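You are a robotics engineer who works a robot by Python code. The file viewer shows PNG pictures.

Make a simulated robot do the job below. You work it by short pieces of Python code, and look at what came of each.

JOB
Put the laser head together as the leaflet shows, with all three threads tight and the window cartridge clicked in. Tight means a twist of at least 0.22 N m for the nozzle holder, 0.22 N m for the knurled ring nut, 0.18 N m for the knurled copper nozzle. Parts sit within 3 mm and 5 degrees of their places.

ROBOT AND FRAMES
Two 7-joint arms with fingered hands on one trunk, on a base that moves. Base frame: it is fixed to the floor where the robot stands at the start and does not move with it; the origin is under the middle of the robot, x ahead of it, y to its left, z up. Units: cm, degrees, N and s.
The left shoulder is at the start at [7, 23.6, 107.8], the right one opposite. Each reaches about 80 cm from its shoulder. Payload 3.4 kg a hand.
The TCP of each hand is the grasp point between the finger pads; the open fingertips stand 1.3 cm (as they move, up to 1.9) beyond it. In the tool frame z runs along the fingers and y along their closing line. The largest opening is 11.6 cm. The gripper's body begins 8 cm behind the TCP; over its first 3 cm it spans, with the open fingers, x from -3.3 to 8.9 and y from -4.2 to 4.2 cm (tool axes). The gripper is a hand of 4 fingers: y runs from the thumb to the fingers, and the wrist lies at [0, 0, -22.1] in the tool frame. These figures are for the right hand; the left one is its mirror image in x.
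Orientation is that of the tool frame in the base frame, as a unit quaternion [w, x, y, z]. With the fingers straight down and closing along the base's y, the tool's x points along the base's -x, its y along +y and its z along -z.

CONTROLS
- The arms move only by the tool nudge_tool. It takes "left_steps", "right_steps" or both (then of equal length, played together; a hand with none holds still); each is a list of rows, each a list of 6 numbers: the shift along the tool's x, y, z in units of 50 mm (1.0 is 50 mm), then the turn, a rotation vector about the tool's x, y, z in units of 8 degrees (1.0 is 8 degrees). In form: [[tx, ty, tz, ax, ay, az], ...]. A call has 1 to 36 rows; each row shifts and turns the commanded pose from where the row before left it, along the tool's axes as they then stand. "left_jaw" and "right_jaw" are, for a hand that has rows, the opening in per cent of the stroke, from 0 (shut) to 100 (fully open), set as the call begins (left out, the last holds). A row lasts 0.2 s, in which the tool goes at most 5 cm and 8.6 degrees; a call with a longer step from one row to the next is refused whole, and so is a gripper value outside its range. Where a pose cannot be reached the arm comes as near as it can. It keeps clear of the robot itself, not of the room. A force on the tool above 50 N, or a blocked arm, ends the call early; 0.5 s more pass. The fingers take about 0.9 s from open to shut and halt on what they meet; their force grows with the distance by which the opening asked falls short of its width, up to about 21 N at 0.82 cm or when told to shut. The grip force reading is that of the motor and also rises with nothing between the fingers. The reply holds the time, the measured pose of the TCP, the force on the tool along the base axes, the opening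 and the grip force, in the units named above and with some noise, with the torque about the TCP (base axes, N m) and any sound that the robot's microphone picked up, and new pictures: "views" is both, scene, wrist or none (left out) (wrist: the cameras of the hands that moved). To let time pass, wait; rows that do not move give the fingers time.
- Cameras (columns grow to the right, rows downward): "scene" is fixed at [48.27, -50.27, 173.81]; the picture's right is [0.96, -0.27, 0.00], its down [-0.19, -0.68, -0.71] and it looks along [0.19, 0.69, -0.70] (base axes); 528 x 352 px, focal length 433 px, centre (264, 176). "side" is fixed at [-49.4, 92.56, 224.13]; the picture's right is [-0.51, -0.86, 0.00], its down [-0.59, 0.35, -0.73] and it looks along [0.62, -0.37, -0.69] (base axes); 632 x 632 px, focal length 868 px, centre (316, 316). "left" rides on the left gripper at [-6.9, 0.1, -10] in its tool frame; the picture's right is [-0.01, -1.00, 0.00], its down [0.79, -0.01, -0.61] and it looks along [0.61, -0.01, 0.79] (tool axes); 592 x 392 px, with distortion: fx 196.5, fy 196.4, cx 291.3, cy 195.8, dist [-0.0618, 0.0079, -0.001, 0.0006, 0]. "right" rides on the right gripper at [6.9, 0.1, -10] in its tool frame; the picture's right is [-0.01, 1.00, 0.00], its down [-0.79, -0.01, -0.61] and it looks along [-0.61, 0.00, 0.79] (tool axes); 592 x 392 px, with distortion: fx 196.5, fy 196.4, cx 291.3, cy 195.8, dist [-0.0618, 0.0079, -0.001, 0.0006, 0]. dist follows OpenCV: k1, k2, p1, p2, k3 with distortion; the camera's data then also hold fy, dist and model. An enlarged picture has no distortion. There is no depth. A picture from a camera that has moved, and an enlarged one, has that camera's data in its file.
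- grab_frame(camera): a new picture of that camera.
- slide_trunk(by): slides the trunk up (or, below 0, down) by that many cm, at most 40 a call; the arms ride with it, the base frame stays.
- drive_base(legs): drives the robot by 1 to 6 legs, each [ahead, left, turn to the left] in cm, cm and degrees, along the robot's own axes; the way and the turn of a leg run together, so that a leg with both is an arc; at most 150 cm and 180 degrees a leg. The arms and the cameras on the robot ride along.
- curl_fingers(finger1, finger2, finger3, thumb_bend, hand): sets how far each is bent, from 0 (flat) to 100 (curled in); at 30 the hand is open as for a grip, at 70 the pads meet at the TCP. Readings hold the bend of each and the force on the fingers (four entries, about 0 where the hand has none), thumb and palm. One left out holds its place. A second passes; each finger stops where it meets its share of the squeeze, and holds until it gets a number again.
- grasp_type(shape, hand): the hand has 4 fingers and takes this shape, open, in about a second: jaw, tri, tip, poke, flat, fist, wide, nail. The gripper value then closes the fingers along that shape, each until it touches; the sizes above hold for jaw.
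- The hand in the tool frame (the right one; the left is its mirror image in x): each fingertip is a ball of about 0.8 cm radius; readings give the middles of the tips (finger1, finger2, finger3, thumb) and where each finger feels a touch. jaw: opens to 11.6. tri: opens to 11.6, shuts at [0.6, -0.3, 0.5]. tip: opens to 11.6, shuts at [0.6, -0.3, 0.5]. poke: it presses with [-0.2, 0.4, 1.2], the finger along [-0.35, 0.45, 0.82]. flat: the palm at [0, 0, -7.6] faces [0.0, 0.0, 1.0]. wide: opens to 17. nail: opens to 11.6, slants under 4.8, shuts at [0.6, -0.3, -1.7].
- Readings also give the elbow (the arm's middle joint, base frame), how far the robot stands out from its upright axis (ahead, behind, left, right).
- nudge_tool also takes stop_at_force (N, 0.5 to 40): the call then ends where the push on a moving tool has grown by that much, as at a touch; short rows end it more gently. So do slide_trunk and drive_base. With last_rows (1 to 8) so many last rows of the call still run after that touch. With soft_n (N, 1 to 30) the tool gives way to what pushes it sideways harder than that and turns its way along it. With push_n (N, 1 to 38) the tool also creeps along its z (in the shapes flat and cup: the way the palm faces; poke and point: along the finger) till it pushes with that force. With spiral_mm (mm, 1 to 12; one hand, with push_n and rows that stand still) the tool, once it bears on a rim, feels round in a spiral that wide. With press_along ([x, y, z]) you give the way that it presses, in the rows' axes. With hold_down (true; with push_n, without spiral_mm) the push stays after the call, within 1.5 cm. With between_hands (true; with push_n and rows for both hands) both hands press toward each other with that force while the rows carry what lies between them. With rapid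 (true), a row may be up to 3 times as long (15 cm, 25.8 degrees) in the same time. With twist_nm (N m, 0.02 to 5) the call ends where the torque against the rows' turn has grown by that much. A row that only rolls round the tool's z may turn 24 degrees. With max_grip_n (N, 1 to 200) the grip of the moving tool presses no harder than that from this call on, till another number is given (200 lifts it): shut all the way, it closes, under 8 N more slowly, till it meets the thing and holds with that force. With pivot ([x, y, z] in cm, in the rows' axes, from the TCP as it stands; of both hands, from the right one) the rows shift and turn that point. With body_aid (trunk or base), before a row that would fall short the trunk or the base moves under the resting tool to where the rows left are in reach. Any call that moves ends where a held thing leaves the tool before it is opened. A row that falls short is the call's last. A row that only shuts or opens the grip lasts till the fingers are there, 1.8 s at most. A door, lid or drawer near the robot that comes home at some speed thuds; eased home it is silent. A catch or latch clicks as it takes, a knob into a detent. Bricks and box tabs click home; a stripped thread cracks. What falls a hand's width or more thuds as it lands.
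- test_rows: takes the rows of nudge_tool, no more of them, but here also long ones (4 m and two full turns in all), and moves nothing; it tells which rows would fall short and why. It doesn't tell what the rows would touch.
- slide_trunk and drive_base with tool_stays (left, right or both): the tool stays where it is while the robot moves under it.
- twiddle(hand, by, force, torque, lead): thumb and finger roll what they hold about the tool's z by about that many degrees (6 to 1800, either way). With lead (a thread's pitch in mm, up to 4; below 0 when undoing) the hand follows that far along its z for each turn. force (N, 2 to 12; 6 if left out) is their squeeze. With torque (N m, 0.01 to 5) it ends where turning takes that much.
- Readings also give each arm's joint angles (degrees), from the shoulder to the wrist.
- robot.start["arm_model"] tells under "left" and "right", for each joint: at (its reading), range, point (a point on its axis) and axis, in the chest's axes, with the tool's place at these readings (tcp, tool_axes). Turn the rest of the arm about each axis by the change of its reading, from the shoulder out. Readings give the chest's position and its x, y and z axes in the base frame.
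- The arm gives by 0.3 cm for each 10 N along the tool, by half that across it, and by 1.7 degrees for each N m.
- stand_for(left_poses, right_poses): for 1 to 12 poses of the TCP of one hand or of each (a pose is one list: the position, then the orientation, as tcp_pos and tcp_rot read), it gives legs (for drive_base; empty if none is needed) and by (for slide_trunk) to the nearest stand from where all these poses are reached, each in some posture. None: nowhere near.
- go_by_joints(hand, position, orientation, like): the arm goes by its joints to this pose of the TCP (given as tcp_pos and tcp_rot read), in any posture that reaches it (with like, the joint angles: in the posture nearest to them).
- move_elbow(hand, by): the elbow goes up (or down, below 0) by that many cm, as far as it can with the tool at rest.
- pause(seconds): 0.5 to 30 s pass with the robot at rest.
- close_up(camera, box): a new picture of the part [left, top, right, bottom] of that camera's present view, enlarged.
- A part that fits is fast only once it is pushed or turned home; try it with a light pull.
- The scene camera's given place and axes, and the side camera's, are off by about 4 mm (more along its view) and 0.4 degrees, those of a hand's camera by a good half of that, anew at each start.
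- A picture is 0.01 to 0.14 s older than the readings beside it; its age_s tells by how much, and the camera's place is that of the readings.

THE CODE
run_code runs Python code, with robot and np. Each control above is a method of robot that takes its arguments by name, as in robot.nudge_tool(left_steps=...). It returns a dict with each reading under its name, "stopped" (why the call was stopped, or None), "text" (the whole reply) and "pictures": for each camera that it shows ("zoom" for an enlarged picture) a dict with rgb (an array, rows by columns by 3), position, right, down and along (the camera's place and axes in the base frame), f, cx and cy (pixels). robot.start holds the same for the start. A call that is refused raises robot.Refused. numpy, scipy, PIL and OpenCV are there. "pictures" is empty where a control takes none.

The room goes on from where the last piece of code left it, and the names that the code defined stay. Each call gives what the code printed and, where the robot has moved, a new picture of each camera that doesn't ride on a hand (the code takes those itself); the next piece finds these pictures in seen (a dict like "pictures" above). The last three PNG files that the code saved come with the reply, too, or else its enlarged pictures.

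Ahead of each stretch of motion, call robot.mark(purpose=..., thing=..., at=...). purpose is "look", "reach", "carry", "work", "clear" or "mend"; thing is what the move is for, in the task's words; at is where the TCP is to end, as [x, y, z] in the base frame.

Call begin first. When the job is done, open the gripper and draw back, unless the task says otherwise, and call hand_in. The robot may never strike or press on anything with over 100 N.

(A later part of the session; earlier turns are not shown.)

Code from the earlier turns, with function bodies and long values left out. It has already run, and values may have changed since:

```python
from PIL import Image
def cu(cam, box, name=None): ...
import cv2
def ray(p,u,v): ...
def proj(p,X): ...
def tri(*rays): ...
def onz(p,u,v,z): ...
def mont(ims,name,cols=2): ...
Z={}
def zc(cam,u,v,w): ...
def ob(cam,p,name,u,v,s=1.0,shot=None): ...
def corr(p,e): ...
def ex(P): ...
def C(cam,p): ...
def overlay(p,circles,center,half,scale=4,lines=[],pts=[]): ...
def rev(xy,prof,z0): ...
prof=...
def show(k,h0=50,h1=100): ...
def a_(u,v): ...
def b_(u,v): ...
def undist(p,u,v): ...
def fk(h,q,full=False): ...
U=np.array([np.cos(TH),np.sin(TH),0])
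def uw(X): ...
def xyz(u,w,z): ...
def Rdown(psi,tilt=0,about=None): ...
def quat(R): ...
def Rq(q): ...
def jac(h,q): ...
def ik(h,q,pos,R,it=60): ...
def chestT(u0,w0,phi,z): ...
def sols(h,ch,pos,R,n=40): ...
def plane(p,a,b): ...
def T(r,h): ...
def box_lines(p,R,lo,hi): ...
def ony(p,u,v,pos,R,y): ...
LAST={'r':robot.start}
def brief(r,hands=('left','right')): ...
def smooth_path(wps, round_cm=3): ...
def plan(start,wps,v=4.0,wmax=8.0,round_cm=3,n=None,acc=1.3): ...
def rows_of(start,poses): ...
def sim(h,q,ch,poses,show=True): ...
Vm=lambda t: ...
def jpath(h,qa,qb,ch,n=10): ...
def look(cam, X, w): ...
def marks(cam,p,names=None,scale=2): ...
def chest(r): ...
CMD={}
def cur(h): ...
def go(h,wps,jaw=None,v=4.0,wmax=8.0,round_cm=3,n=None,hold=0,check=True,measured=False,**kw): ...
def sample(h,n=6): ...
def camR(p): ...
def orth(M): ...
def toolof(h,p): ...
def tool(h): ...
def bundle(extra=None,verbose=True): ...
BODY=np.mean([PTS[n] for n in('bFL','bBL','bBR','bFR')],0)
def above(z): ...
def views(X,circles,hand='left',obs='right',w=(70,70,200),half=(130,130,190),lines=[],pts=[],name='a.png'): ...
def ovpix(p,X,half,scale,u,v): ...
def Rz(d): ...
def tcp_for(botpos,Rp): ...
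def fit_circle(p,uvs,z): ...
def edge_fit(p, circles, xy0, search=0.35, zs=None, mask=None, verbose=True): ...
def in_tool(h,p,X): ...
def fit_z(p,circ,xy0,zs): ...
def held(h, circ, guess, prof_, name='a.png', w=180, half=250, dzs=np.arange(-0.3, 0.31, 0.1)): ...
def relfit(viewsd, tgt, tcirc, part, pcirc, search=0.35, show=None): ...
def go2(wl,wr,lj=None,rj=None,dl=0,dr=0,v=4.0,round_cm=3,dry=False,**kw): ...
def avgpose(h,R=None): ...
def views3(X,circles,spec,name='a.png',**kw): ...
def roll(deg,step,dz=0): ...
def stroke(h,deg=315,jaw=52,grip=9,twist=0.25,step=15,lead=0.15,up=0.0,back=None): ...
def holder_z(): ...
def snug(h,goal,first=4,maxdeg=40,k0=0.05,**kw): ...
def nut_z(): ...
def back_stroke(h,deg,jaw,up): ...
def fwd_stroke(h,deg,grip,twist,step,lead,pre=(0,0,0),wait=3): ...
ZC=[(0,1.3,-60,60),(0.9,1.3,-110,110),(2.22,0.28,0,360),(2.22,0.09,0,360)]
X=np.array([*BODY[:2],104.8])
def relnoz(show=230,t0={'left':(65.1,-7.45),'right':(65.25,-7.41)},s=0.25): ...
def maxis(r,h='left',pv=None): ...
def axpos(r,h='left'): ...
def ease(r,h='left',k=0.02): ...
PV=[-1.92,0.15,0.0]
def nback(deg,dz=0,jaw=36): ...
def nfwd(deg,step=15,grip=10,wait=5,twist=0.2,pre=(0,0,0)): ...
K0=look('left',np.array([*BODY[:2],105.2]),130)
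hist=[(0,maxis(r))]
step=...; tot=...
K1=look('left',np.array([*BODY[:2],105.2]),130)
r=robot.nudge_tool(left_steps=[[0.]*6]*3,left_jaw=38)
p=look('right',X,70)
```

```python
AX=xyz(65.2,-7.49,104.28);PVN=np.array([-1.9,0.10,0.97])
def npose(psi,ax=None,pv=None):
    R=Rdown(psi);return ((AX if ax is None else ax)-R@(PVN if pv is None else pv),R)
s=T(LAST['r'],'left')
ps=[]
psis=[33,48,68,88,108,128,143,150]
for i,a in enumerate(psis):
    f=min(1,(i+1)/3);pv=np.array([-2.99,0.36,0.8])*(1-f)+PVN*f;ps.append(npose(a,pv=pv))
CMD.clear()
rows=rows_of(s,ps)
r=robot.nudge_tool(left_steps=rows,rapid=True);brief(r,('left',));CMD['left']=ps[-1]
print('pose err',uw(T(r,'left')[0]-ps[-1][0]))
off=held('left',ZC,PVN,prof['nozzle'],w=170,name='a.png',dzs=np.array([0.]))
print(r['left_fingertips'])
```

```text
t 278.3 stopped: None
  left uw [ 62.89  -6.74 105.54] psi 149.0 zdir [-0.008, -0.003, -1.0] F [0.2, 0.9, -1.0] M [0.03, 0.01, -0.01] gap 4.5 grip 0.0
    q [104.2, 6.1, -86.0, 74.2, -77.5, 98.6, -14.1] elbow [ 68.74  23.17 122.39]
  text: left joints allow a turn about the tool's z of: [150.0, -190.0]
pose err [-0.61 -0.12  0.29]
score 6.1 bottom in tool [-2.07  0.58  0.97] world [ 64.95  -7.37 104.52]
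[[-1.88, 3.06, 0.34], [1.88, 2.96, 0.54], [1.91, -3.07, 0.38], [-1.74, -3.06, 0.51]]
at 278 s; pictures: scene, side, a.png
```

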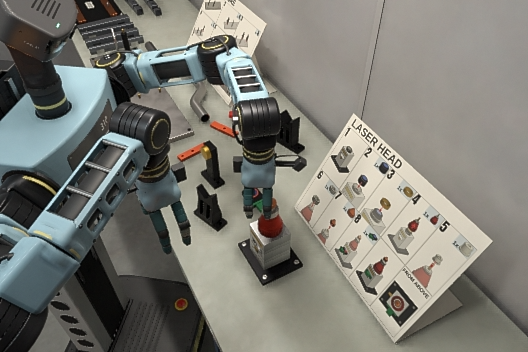

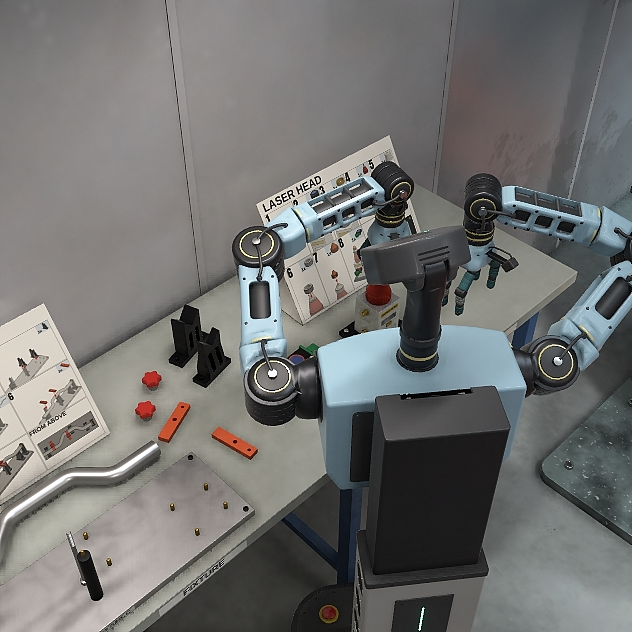

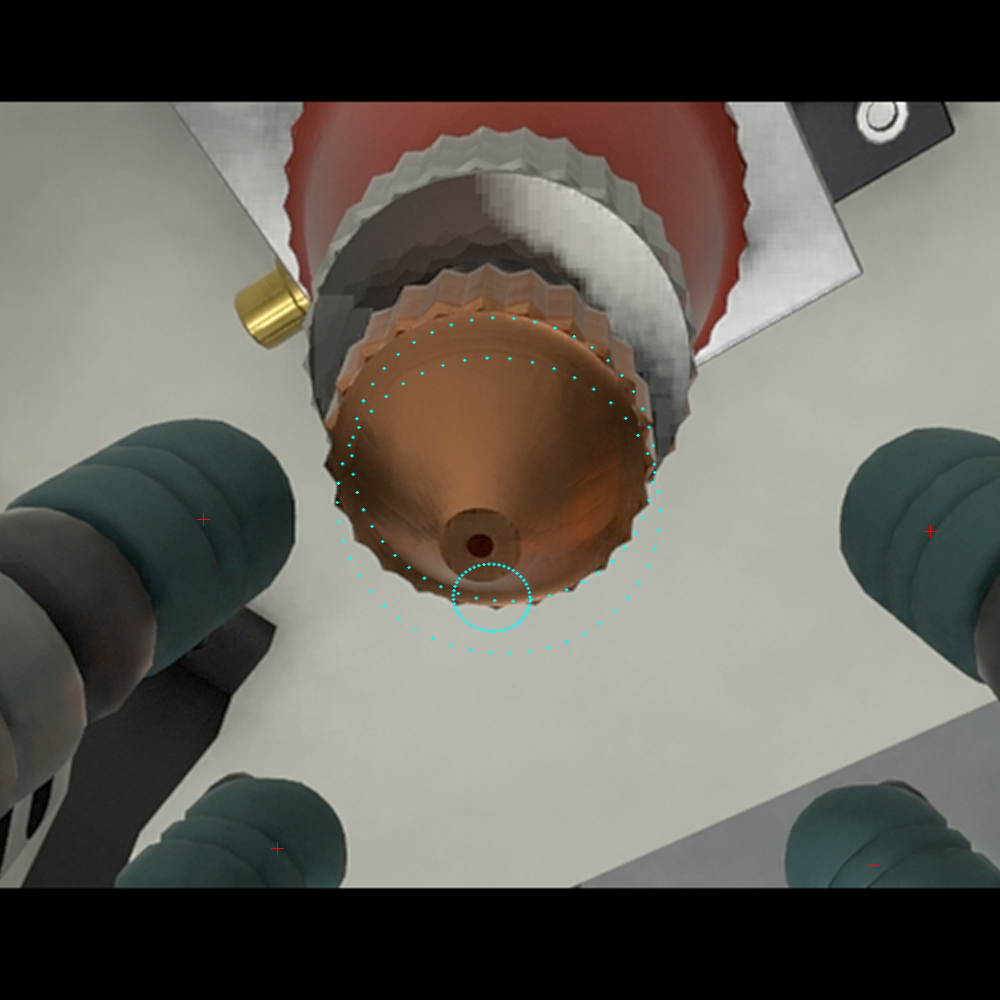

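```python
def nozfit(guess,zb=None,name='a.png',w=150):
    P,R=tool('left');b=P+R@np.array(guess);p=look('left',b+[0,0,.9],w);q=C('left',p);P,R=toolof('left',p)
    g=cv2.GaussianBlur(p['rgb'].astype(np.float32),(0,0),1.0);lum=g.sum(2)
    tip=P+R@(np.array(guess)-[0,0,2.22]);c=proj(q,tip[None])[0];sc=np.linalg.norm(proj(q,(tip+R[:,1])[None])[0]-c)
    dog=cv2.GaussianBlur(lum,(0,0),0.06*sc)/(cv2.GaussianBlur(lum,(0,0),0.2*sc)+1)
    red=cv2.GaussianBlur(g[...,0]-g[...,2],(0,0),0.15*sc)
    yy,xx=np.mgrid[:lum.shape[0],:lum.shape[1]];m=((xx-c[0])**2+(yy-c[1])**2<(1.0*sc)**2)&(red>12)
    dd=np.where(m,dog,9);iy,ix=np.unravel_index(np.argmin(dd),dd.shape)
    mm=((xx-ix)**2+(yy-iy)**2<(0.17*sc)**2);lo=lum[iy,ix];hi=np.median(lum[((xx-ix)**2+(yy-iy)**2<(0.24*sc)**2)&~mm]);wt=np.clip((hi+lo)/2-lum,0,None)*mm
    u,v=(xx*wt).sum()/wt.sum(),(yy*wt).sum()/wt.sum()
    d=q['along']+q['right']*(u-q['cx'])/q['f']+q['down']*(v-q['cy'])/q['f'];dt=R.T@d;ot=R.T@(q['position']-P)
    if zb is None: zb=guess[2]
    s=(zb-2.22-ot[2])/dt[2];t=ot+s*dt;off=np.array([t[0],t[1],zb])
    b=P+R@off
    im=overlay(q,rev(b,prof['nozzle'],b[2]),b+[0,0,.9],230,2,pts=[P+R@np.array(t_) for t_ in LAST['r']['left_fingertips']])
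    if name: Image.fromarray(im).save(name)
    return off,p,q
r=LAST['r'];zb=(T(r,'left')[0][2]+tool('left')[0][2])/2-104.28;print('zb',zb,T(r,'left')[0][2],tool('left')[0][2])
off,p,q=nozfit([-2.3,0.6,zb]);print(off)
```

```text
zb 1.238437350854582 105.54 105.49687470170915
[-2.78  1.47  1.24]
at 278 s; pictures: a.png
```

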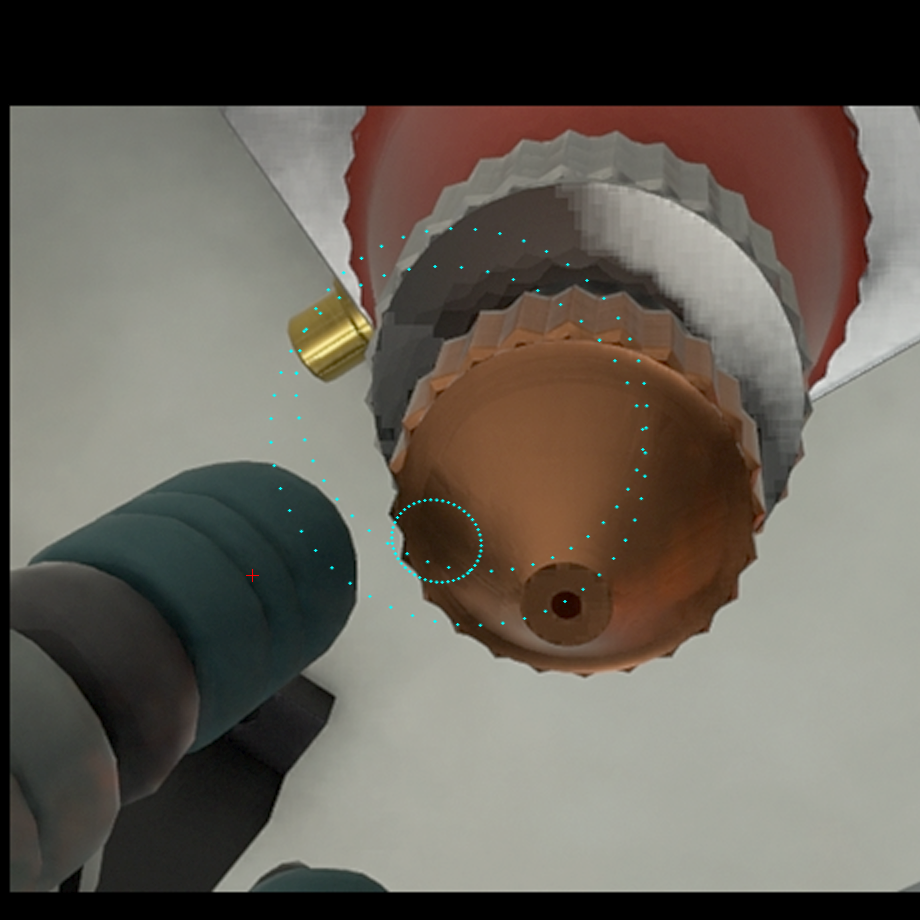

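```python
def nozfit(guess,zb=None,name='a.png',w=150):
    P,R=tool('left');b=P+R@np.array(guess);p=look('left',b+[0,0,.9],w);q=C('left',p);P,R=toolof('left',p)
    g=p['rgb'].astype(np.float32)
    tip=P+R@(np.array(guess)-[0,0,2.22]);c=proj(q,tip[None])[0];sc=np.linalg.norm(proj(q,(tip+R[:,1])[None])[0]-c)
    lum=cv2.GaussianBlur(g[...,1],(0,0),0.03*sc)
    ring=np.min([np.roll(lum,(int(round(0.19*sc*np.sin(a))),int(round(0.19*sc*np.cos(a)))),(0,1)) for a in np.arange(0,6.28,0.39)],0)
    dog=(lum+5)/(ring+5)
    yy,xx=np.mgrid[:lum.shape[0],:lum.shape[1]];m=((xx-c[0])**2+(yy-c[1])**2<(0.9*sc)**2)
    iy,ix=np.unravel_index(np.argmin(np.where(m,dog,9)),dog.shape)
    mm=((xx-ix)**2+(yy-iy)**2<(0.17*sc)**2);wt=np.clip((ring[iy,ix]+lum[iy,ix])/2-lum,0,None)*mm
    u,v=(xx*wt).sum()/wt.sum(),(yy*wt).sum()/wt.sum()
    d=q['along']+q['right']*(u-q['cx'])/q['f']+q['down']*(v-q['cy'])/q['f'];dt=R.T@d;ot=R.T@(q['position']-P)
    if zb is None: zb=guess[2]
    s=(zb-2.22-ot[2])/dt[2];t=ot+s*dt;off=np.array([t[0],t[1],zb])
    b=P+R@off
    if name:
        im=overlay(q,rev(b,prof['nozzle'],b[2]),b+[0,0,.9],230,2,pts=[P+R@np.array(t_) for t_ in LAST['r']['left_fingertips']])
        Image.fromarray(im).save(name)
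    return off,p,q
off,p,q=nozfit([-2.3,0.6,zb]);print(off)
```

```text
[-2.35  0.66  1.24]
at 278 s; pictures: a.png
```

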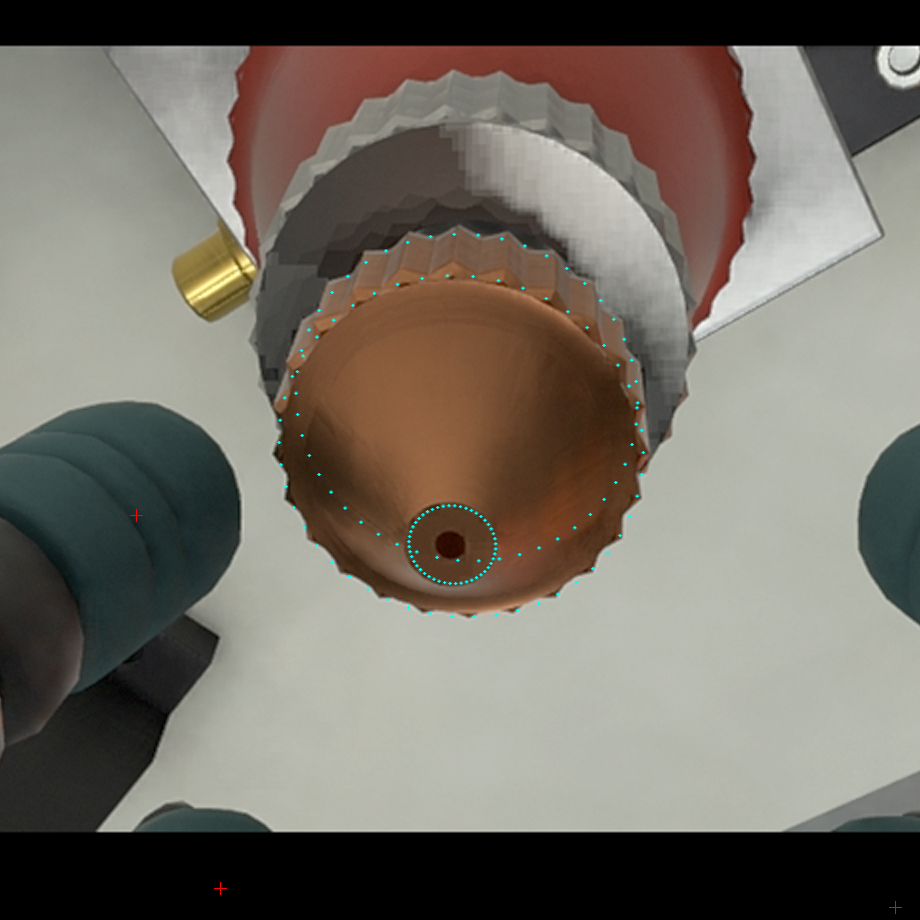

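```python
dd=off-PVN
rows=[[*(dd*0.6/5),0,0,0],[*(dd*0.4/5),0,0,0],[0]*6]
rows=[[float(x) for x in w] for w in rows]
r=robot.nudge_tool(left_steps=rows,left_jaw=31);brief(r,('left',));CMD.clear()
zb=(T(r,'left')[0][2]+tool('left')[0][2])/2-104.28;print('zb',zb,axpos(r))
off,p,q=nozfit([-1.9,0.1,zb]);print(off,r['left_fingertips'])
```

```text
t 279.4 stopped: None
  left uw [ 63.43  -6.48 105.17] psi 149.2 zdir [-0.007, -0.001, -1.0] F [0.0, 0.0, -0.5] M [-0.03, 0.03, 0.01] gap 3.44 grip 0.0
    q [103.9, 6.9, -86.2, 74.4, -77.7, 98.5, -14.7] elbow [ 68.97  23.21 122.31]
  text: left joints allow a turn about the tool's z of: [150.0, -190.0]
zb 0.8881761142158098 [ 65.15  -7.34 105.16]
[-1.98  0.13  0.89] [[-1.91, 2.56, 0.52], [1.93, 2.62, 0.49], [1.84, -2.53, 0.52], [-1.84, -2.59, 0.57]]
at 279 s; pictures: scene, side, a.png
```

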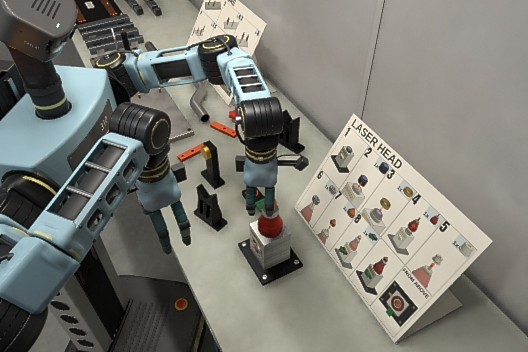

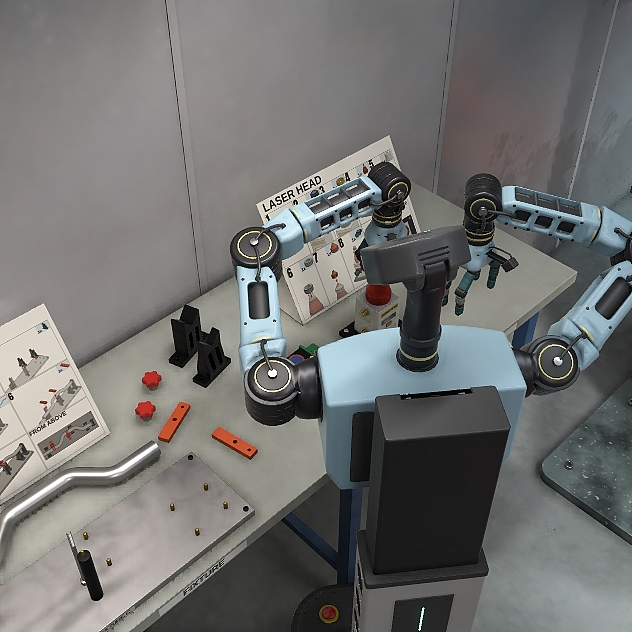

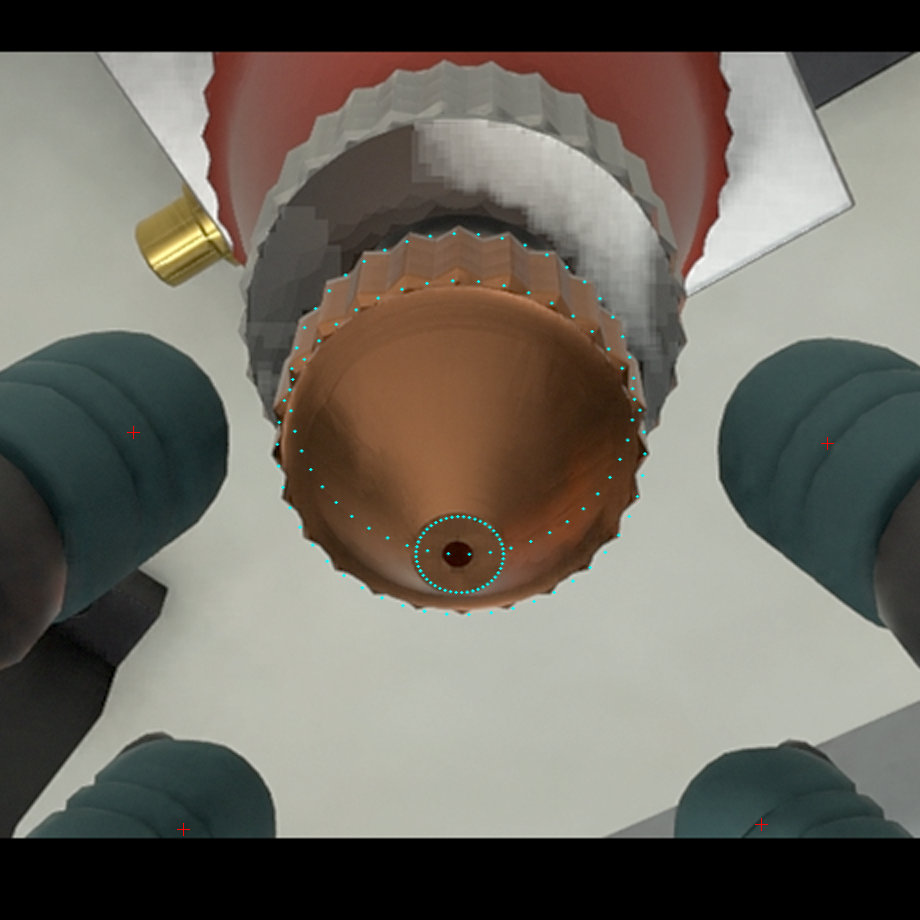

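```python
robot.mark(purpose='work',thing='knurled copper nozzle',at=[float(x) for x in xyz(65.3,-5.6,105.2)])
def phase(off,p,q,N=24):
    P,R=toolof('left',p);g=p['rgb'].astype(np.float32);cop=(g[...,0]-g[...,2])/(g.sum(2)+20)
    out=[]
    for a0,zz in((180,0.0),(0,0.8)):
        a=np.radians(a0+np.arange(-37.5,37.5,0.5));val=0
        for rr in np.arange(1.2,1.42,0.02):
            Xs=P+(R@np.stack([off[0]+rr*np.cos(a),off[1]+rr*np.sin(a),off[2]-zz+0*a])).T;uv=proj(q,Xs)
            val=val+cv2.remap(cop,uv[:,0].astype(np.float32)[None],uv[:,1].astype(np.float32)[None],cv2.INTER_LINEAR)[0]
        val=val-np.polyval(np.polyfit(a,val,2),a);c=(val*np.exp(1j*N*a)).mean();out.append((round(float(np.degrees(np.angle(c))/N),1),round(float(abs(c)/val.std()),2)))
    return out
print('open',phase(off,p,q))
r=robot.nudge_tool(left_steps=[[-0.12/5,0.02/5,-0.05/5,0,0,0]]+[[0.]*6]*7,left_jaw=0,max_grip_n=200);brief(r,('left',))
ZB=0.94
off,p,q=nozfit([-1.85,0.1,ZB]);print(off,phase(off,p,q),r['left_fingertips'],r['left_finger forces'],r.get('left_touch'),r.get('left_mean force'))
```

```text
open [(-1.1, 0.67), (-0.1, 0.6)]
t 282.2 stopped: None
  left uw [ 63.65  -6.57 105.19] psi 149.0 zdir [-0.007, -0.001, -1.0] F [0.2, -0.7, -0.2] M [0.03, 0.04, -0.02] gap 1.44 grip 21.0
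    q [103.9, 7.0, -86.2, 74.5, -77.7, 98.5, -14.9] elbow [ 69.46  23.   122.25]
  text: left joints allow a turn about the tool's z of: [150.0, -190.0]
[-1.82  0.07  0.94] [(-0.9, 0.67), (-0.6, 0.56)] [[-1.83, 1.78, 0.42], [1.96, 0.43, 0.43], [1.97, -0.64, 0.38], [-1.77, -1.7, 0.41]] [18.3, 0.0, 0.0, 0.0, 19.2, 0.1] [[-1.97, 1.37, 0.47], None, None, [-1.89, -1.19, 0.41]] [0.21, -0.3, -0.07]
at 282 s; pictures: scene, side, a.png
```

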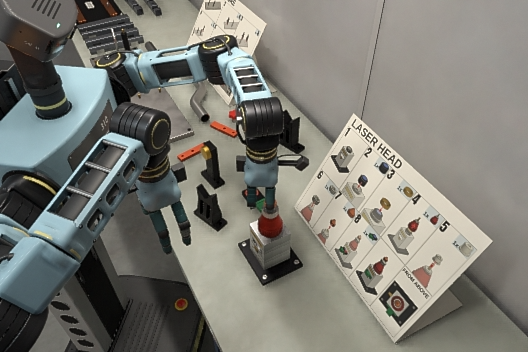

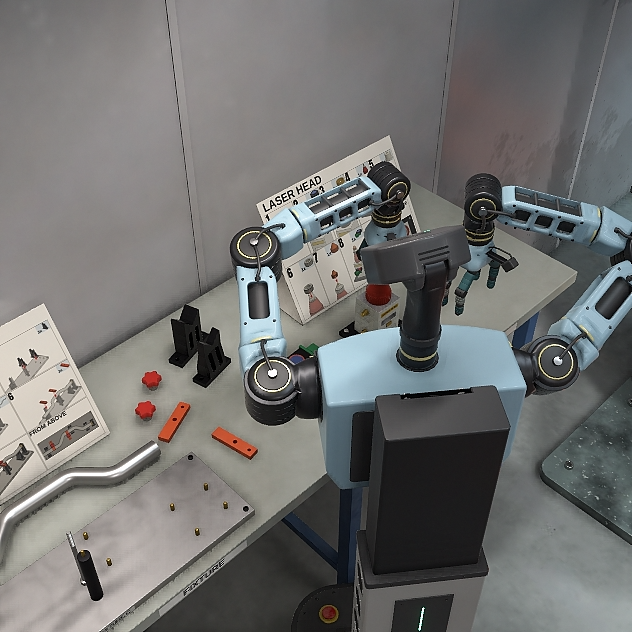

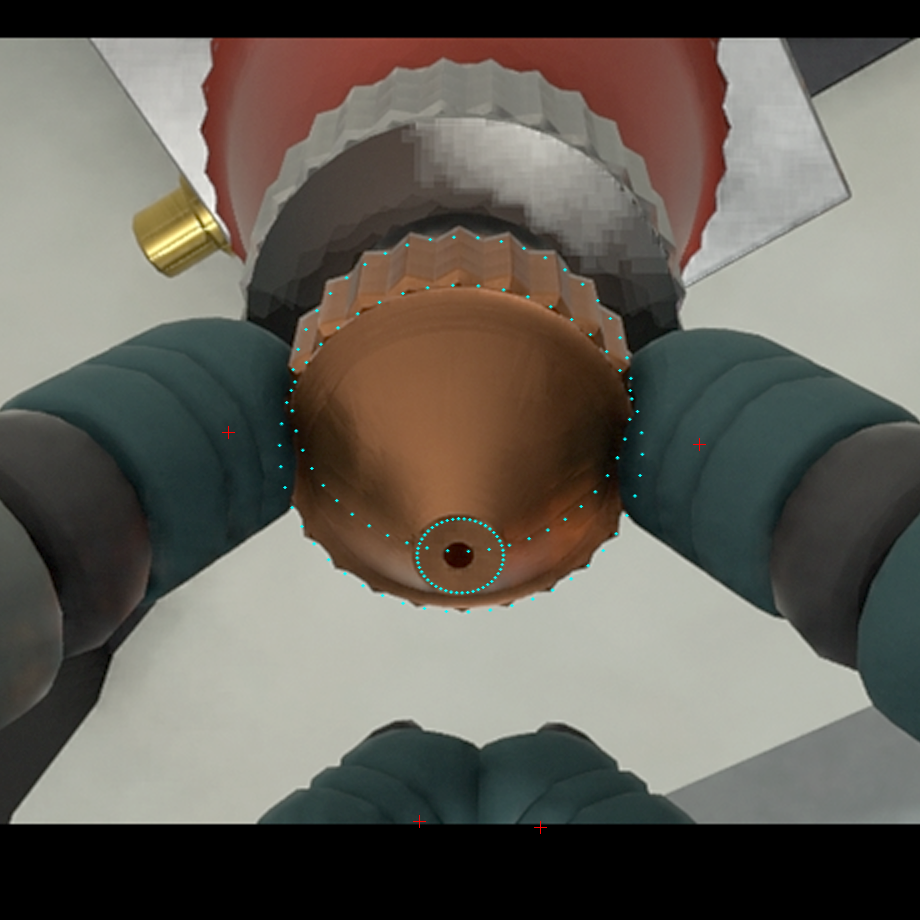

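```python
PV=[-1.85,0.05,0.0];X0=np.array([-1.83,0.07]);ph0=phase(off,p,q);TT=0;LOG=[]
def maxis2(r,off):
    p_,R=T(r,'left');F=np.array(r.get('left_mean force') or r['left_ft_force']);M=np.array(r['left_moment'])
    return float(M[2]+np.cross(-(R@np.array([off[0],off[1],0]))/100,F)[2]),R.T@F
def tstep(deg):
    global off,r,TT
    rows=roll(deg,6)+[[0.]*6]*3
    cx=float(np.clip((off[0]-X0[0])*0.8,-.12,.12));rows[0]=list(rows[0]);rows[0][0]+=cx/5
    r=robot.nudge_tool(left_steps=rows,pivot=PV);LAST['r']=r;TT+=deg
    off,p,q=nozfit([off[0],off[1],ZB]);m,Ft=maxis2(r,off);ph=phase(off,p,q)
    snd=[l for l in r['text'].split('\n') if 'sound' in l.lower() or 'heard' in l.lower() or 'crack' in l.lower()]
    print(TT,'M %.3f'%m,'raw',r['left_moment'][2],'Ft',np.round(Ft,1),'off',np.round(off[:2],2),'phase',ph,'j7',r['left_joint angles'][6],r['left_finger forces'],r['stopped'],snd)
    LOG.append((TT,m,ph[0][0]));return m,Ft,ph
last=ph0[0][0]
for i in range(3):
    m,Ft,ph=tstep(10);slip=(last-ph[0][0]+3)%15-3;last=ph[0][0];print('    slip',round(slip,1))
    if m>=0.26 or r['stopped'] or abs(off[0]-X0[0])>0.22 or np.linalg.norm(Ft[:2])>8 or slip>5: break
```

```text
10 M 0.087 raw 0.09 Ft [ 0.   0.1 -0.3] off [-1.86  0.07] phase [(4.1, 0.66), (4.7, 0.59)] j7 -24.8 [18.0, 0.1, 0.0, 0.0, 17.7, 0.1] None []
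    slip 10.0
at 283 s; pictures: scene, side, a.png
```

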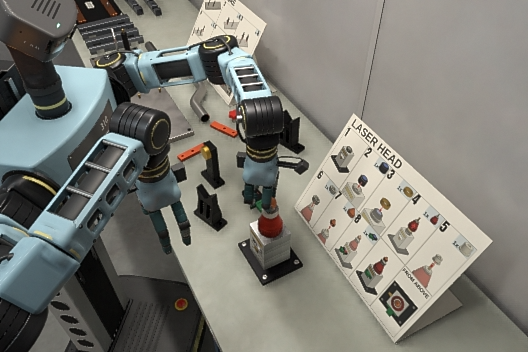

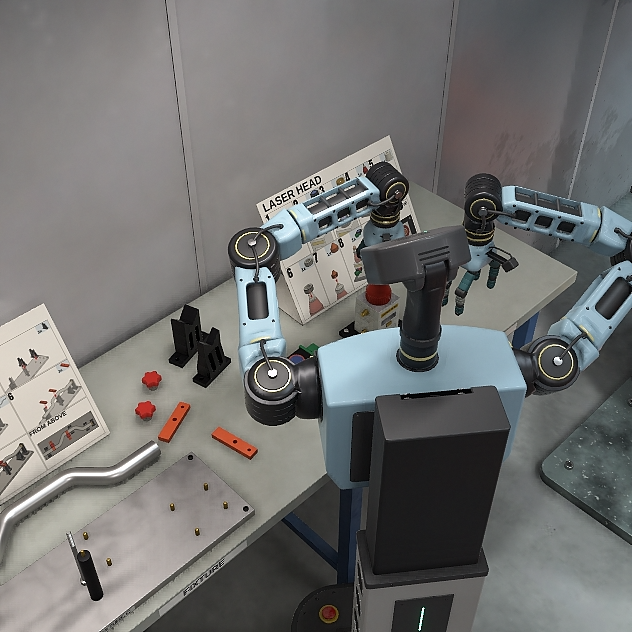

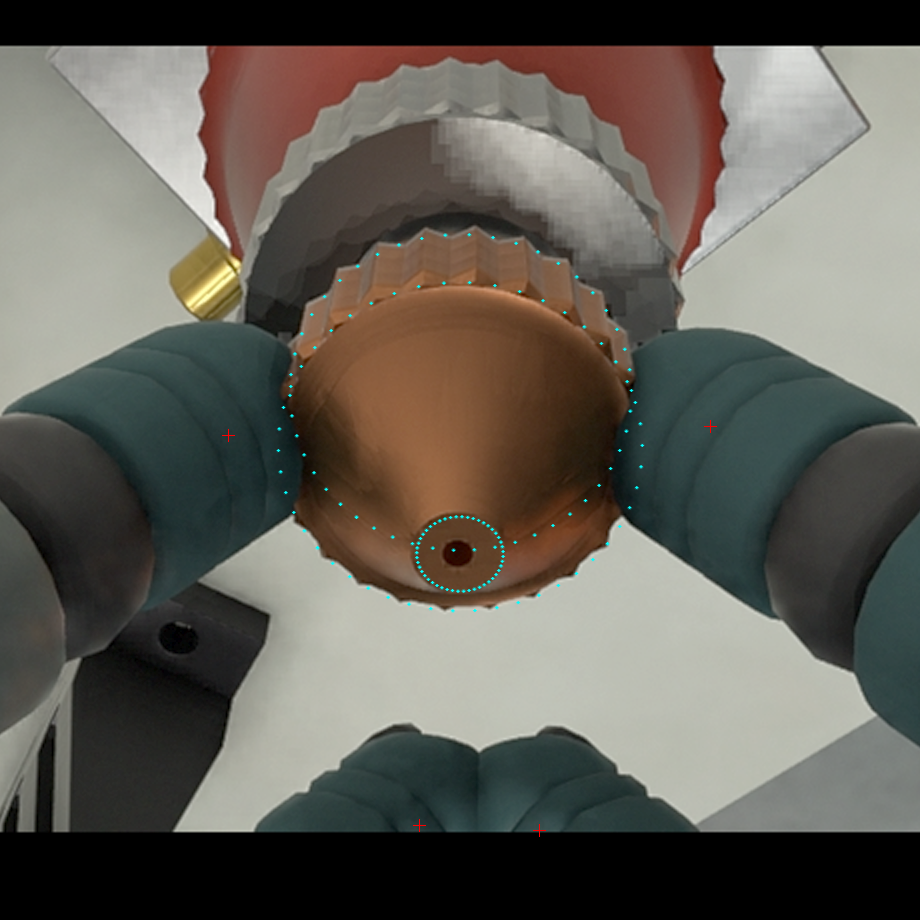

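```python
for i in range(2):
    m,Ft,ph=tstep(10);slip=(last-ph[0][0]+3)%15-3;last=ph[0][0];print('    slip',round(slip,1),r['left_fingertips'],r.get('left_touch'))
    if m>=0.26 or r['stopped'] or abs(off[0]-X0[0])>0.22 or np.linalg.norm(Ft[:2])>8: break
```

```text
20 M 0.185 raw 0.19 Ft [ 0.1  0.3 -0.2] off [-1.81  0.07] phase [(-5.1, 0.65), (-3.8, 0.52)] j7 -34.7 [19.1, 0.0, 0.1, 0.0, 18.8, 0.1] None []
    slip 9.2 [[-1.83, 1.78, 0.42], [1.96, 0.43, 0.43], [1.97, -0.64, 0.38], [-1.88, -1.73, 0.29]] [[-1.86, 1.26, 0.35], None, None, [-1.91, -1.16, 0.23]]
30 M 0.212 raw 0.2 Ft [ 0.3 -0.7  0.2] off [-1.82  0.06] phase [(7.2, 0.67), (-7.2, 0.54)] j7 -44.8 [19.8, 0.0, 0.0, 0.0, 19.8, 0.1] None []
    slip 2.7 [[-1.83, 1.78, 0.42], [1.96, 0.43, 0.43], [1.97, -0.64, 0.38], [-1.98, -1.69, 0.41]] [[-1.96, 1.31, 0.41], None, None, [-1.88, -1.16, 0.27]]
at 286 s; pictures: scene, side, a.png
```

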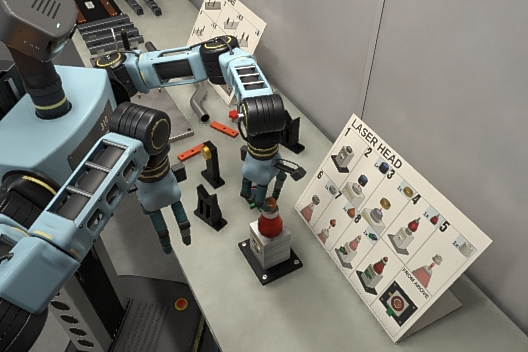

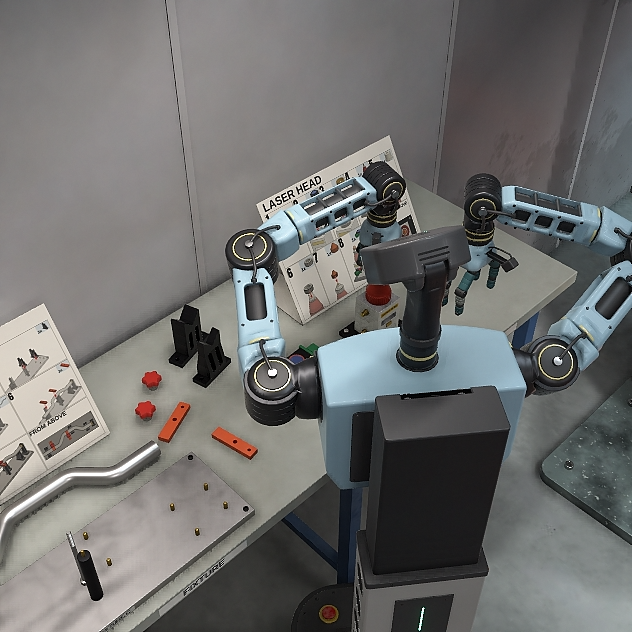

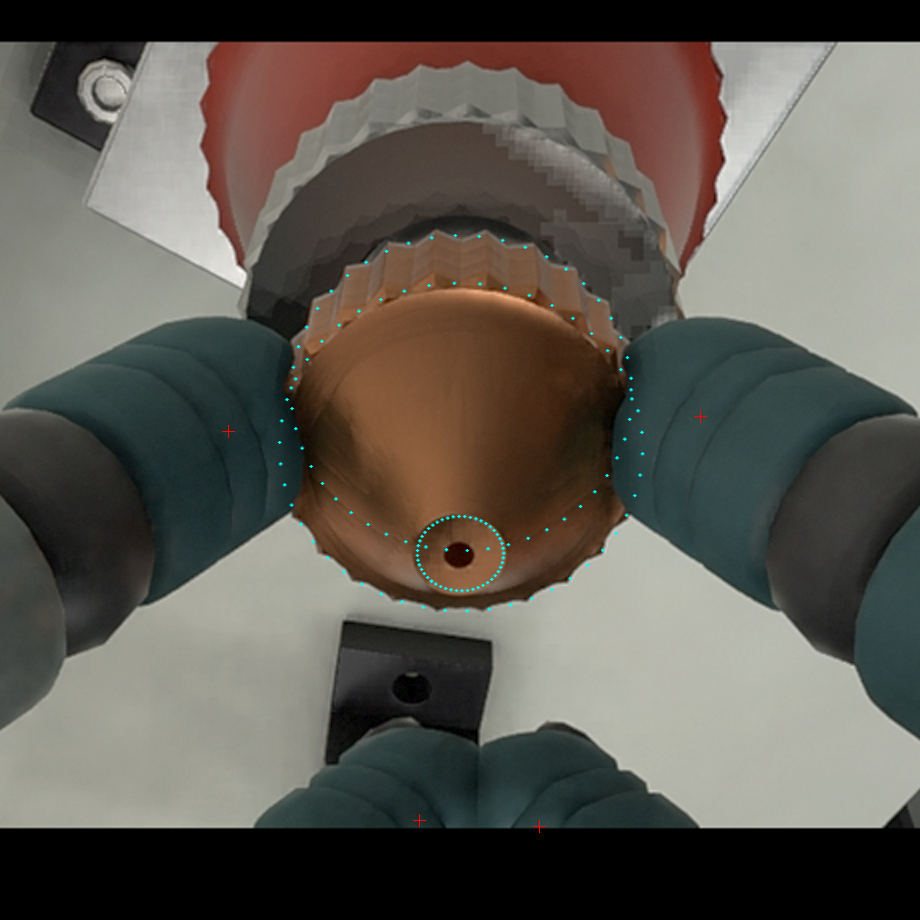

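```python
for i in range(3):
    m,Ft,ph=tstep(12);slip=(last-ph[0][0]+3)%15-3;last=ph[0][0];print('    lag',round(slip,1))
    if m>=0.265 or r['stopped'] or abs(off[0]-X0[0])>0.22 or np.linalg.norm(Ft[:2])>8 or slip>8: break
brief(r,('left',))
```

```text
42 M 0.229 raw 0.22 Ft [-0.6 -0.5  0. ] off [-1.87  0.05] phase [(4.0, 0.66), (5.3, 0.52)] j7 -57.2 [21.1, 0.0, 0.1, 0.0, 21.5, 0.0] None []
    lag 3.2
54 M 0.075 raw 0.09 Ft [-6.5  1.2 -0.2] off [-1.61  0.06] phase [(-4.3, 0.66), (-3.6, 0.37)] j7 -69.8 [19.5, 0.0, 0.0, 0.1, 20.3, 0.0] None []
    lag 8.3
t 289.4 stopped: None
  left uw [ 64.99  -5.92 105.24] psi 95.2 zdir [-0.009, -0.002, -1.0] F [3.9, -6.1, 0.3] M [0.02, -0.01, 0.09] gap 1.3 grip 21.4
    q [101.8, 9.3, -83.4, 75.6, -80.5, 100.5, -69.8] elbow [ 69.86  24.26 121.38]
  text: left joints allow a turn about the tool's z of: [100.0, -270.0]
at 289 s; pictures: scene, side, a.png
```

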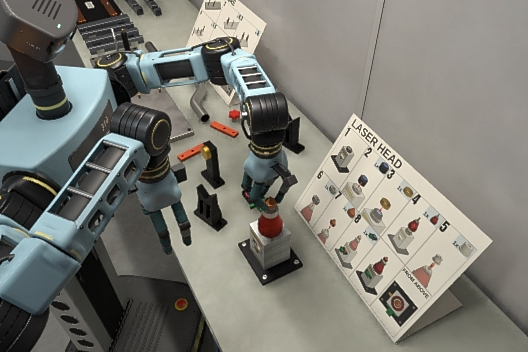

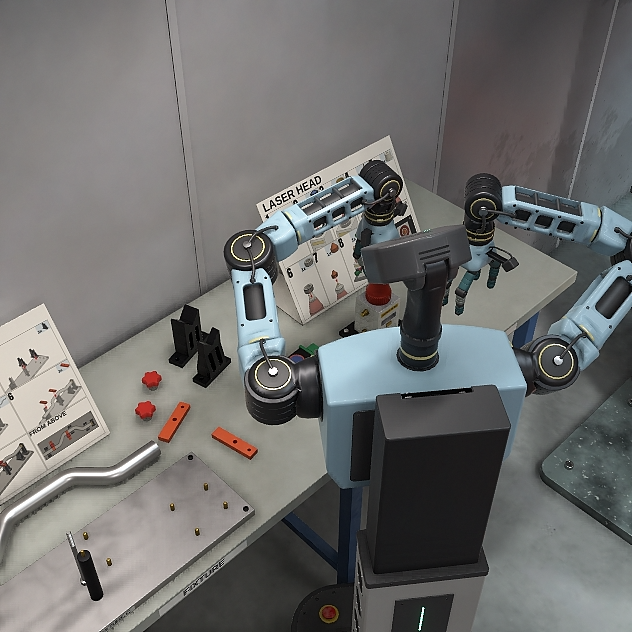

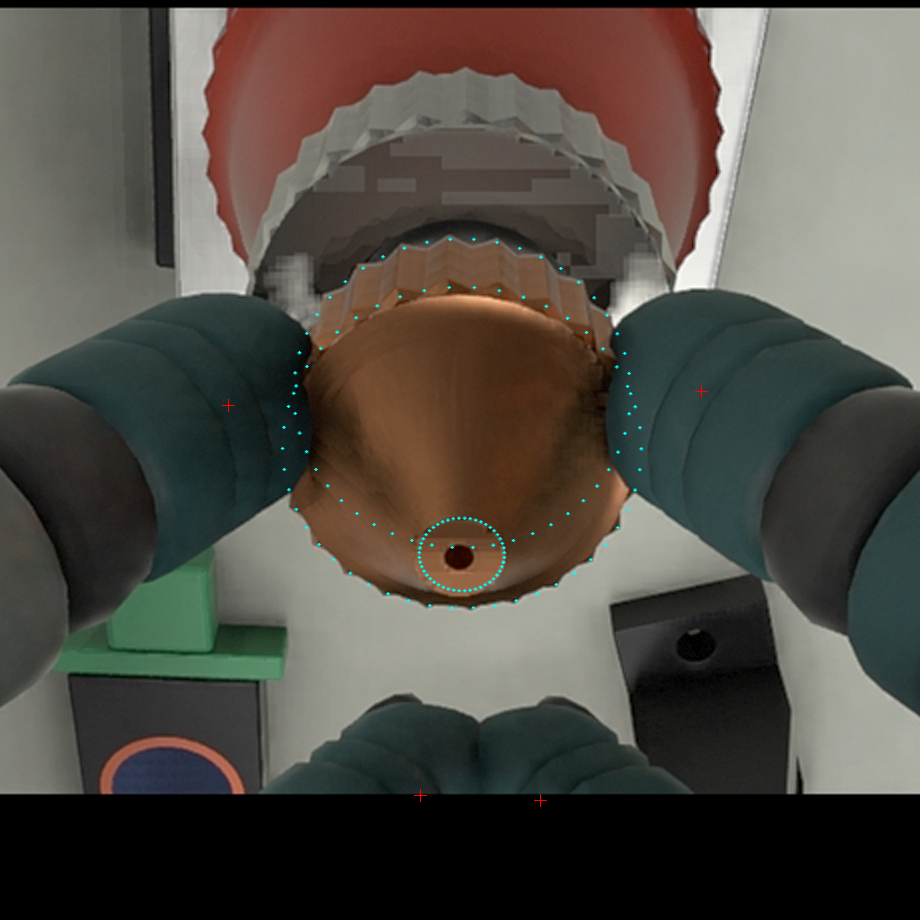

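```python
print(r['text'].split('chest axes')[1])
SL=xyz(61.75,-7.61,92.3)
Rs1=look('right',SL,90);Image.fromarray(Rs1['rgb'][::-1,::-1]).resize((1184,784),Image.LANCZOS).save('a.png')
Sc1=look('scene',xyz(70.6,10.5,86.3),66);Image.fromarray(Sc1['rgb']).resize((1056,704),Image.LANCZOS).save('b.png')
Sd2=look('side',SL,70);Image.fromarray(Sd2['rgb']).resize((900,900),Image.LANCZOS).save('c.png')
```

```text
: [[0.9147, -0.4041, -0.0042], [0.4041, 0.9147, 0.0019], [0.0031, -0.0035, 1.0]]
at 289 s; pictures: a.png, b.png, c.png
```

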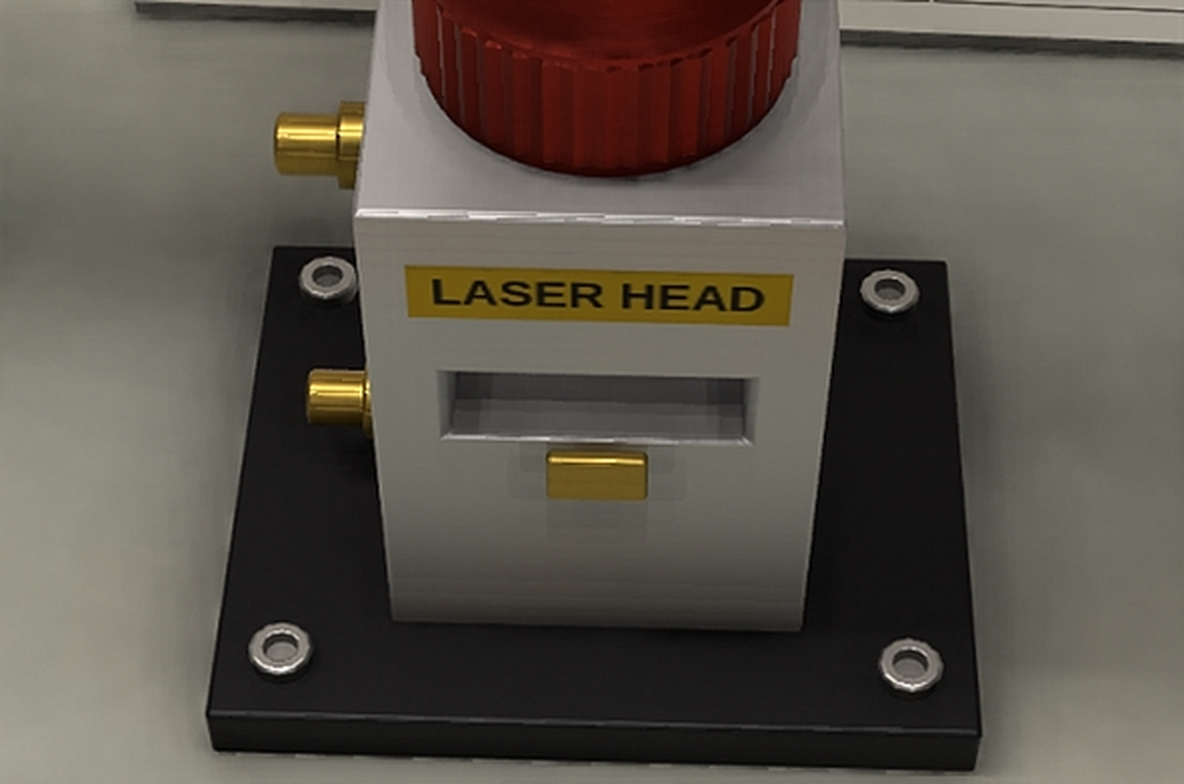

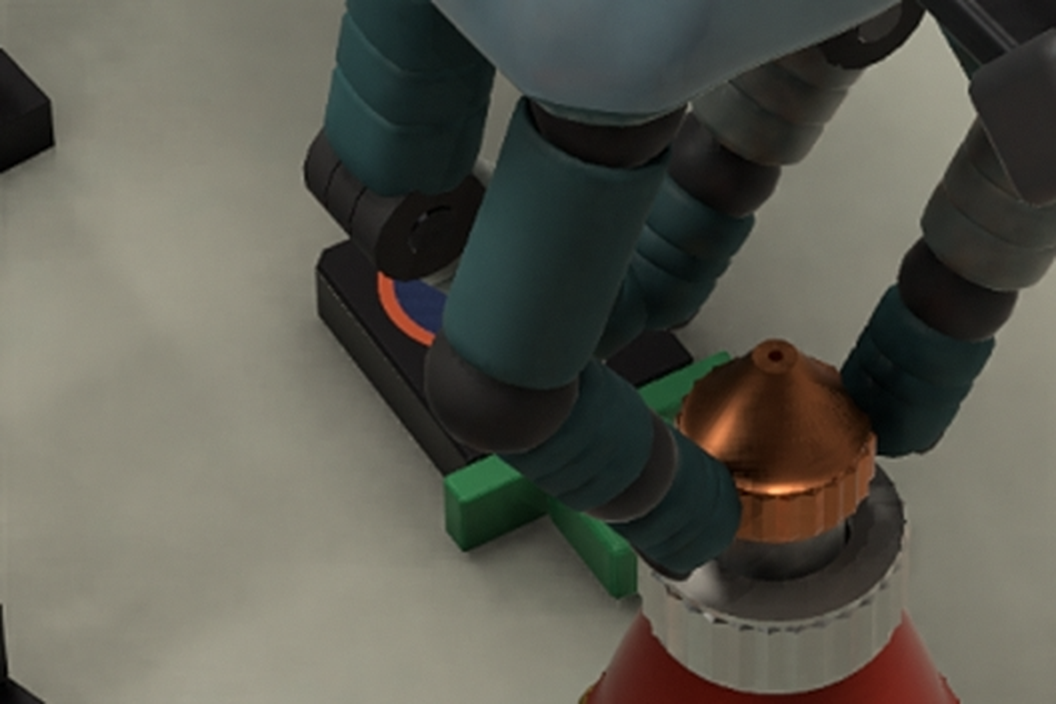

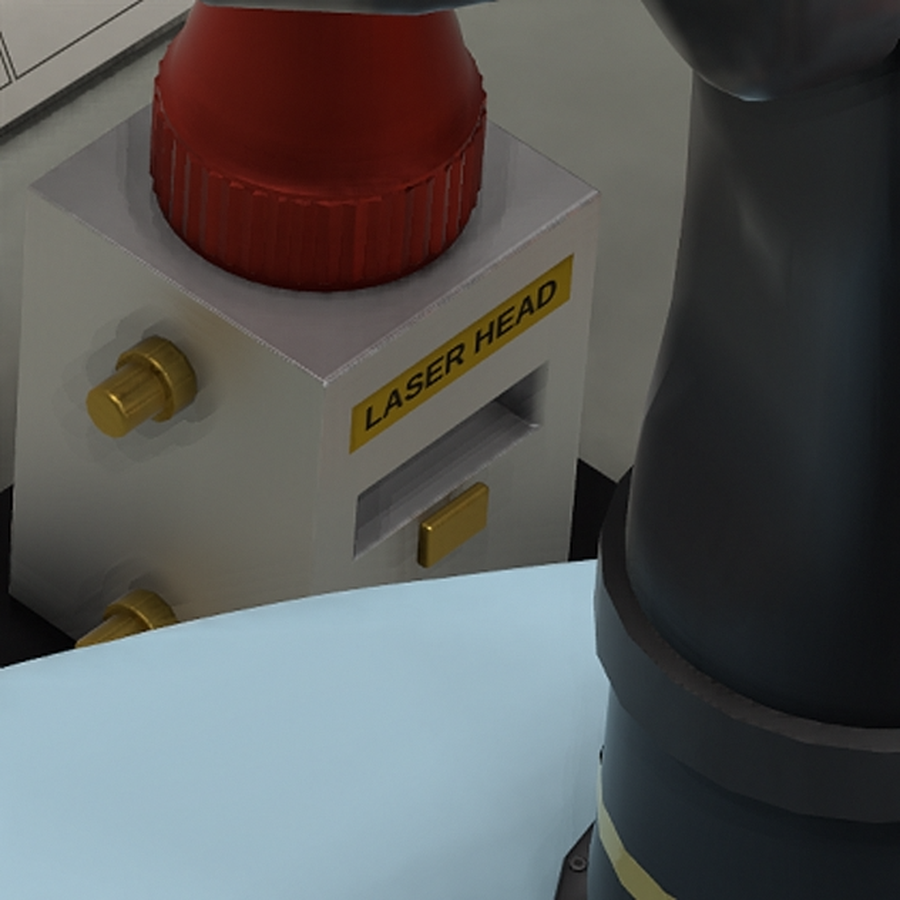

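```python
def onu(o,d,u):
    s=(u-o@U)/(d@U);return o+s*d
def rayq(q,u,v):
    d=q['along']+q['right']*(u-q['cx'])/q['f']+q['down']*(v-q['cy'])/q['f'];return q['position'],d/np.linalg.norm(d)
q=C('right',Rs1);H_,W_=Rs1['rgb'].shape[:2];print(H_,W_)
def fl(x,y): return (W_-(x+.5)/2-.5,H_-(y+.5)/2-.5)
tops=[]
for pt in((355,217),(847,226)):
    o,d=rayq(q,*fl(*pt));tops.append(o+d*(96.12-o[2])/d[2]);print('top corner',uw(tops[-1]))
uf=np.mean([t@U for t in tops])
for n,pt in dict(TL=(437,369),TR=(761,377),BL=(441,440),BR=(756,446),inL=(456,400),inR=(745,405),cTL=(546,455),cBR=(649,500),botL=(392,620),botR=(803,631)).items():
    print(n,uw(onu(*rayq(q,*fl(*pt)),uf)))
qs=C('side',Sd2);k=Sd2['rgb'].shape[0]/900
tops=[]
for pt in((327,384),(599,191),(29,187)):
    o,d=rayq(qs,(pt[0]+.5)*k-.5,(pt[1]+.5)*k-.5);tops.append(o+d*(96.12-o[2])/d[2]);print('top corner',uw(tops[-1]))
uf=np.mean([t@U for t in tops[:2]])
for n,pt in dict(TL=(357,497),TR=(549,360),BL=(354,560),BR=(543,427)).items():
    print(n,uw(onu(*rayq(qs,(pt[0]+.5)*k-.5,(pt[1]+.5)*k-.5),uf)))
```

```text
393 592
top corner [61.64 -4.18 96.12]
top corner [ 61.68 -11.09  96.12]
TL [61.66 -5.19 92.93]
TR [ 61.66 -10.06  92.92]
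BL [61.66 -5.18 91.28]
BR [ 61.66 -10.07  91.31]
inL [61.66 -5.45 92.23]
inR [61.66 -9.85 92.27]
cTL [61.66 -6.81 90.97]
cBR [61.66 -8.44 89.91]
botL [61.66 -4.12 86.48]
botR [ 61.66 -11.12  86.46]
top corner [61.73 -4.17 96.12]
top corner [ 61.77 -11.07  96.12]
top corner [68.64 -4.14 96.12]
TL [61.75 -5.2  92.8 ]
TR [ 61.75 -10.09  92.82]
BL [61.75 -5.24 91.27]
BR [ 61.75 -10.09  91.23]
at 289 s; pictures: none, as the robot has not moved
```

```python
print(type(Z['window']),Z['window'].keys() if isinstance(Z['window'],dict) else len(Z['window']))
zw=Z['window']
if 'rgb' in zw: zl=[zw]
else: zl=list(zw.values()) if isinstance(zw,dict) else list(zw)
for i,z_ in enumerate(zl): print(z_['rgb'].shape,z_['position'],z_['f'])
Image.fromarray(zl[0]['rgb']).resize((zl[0]['rgb'].shape[1]*2,zl[0]['rgb'].shape[0]*2),Image.LANCZOS).save('a.png')
Lc=look('left',xyz(70.6,10,86.3),130);Image.fromarray(Lc['rgb']).resize((1184,786),Image.LANCZOS).save('b.png')
p8=cu('scene',[325,215,435,345]);Image.fromarray(p8['rgb']).resize((p8['rgb'].shape[1]*2,p8['rgb'].shape[0]*2),Image.LANCZOS).save('c.png')
```

```text
<class 'tuple'> 2
(352, 528, 3) [ 48.27 -50.27 173.81] 2595.4
(632, 632, 3) [-49.4   92.56 224.13] 6858.8
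at 289 s; pictures: a.png, b.png, c.png
```

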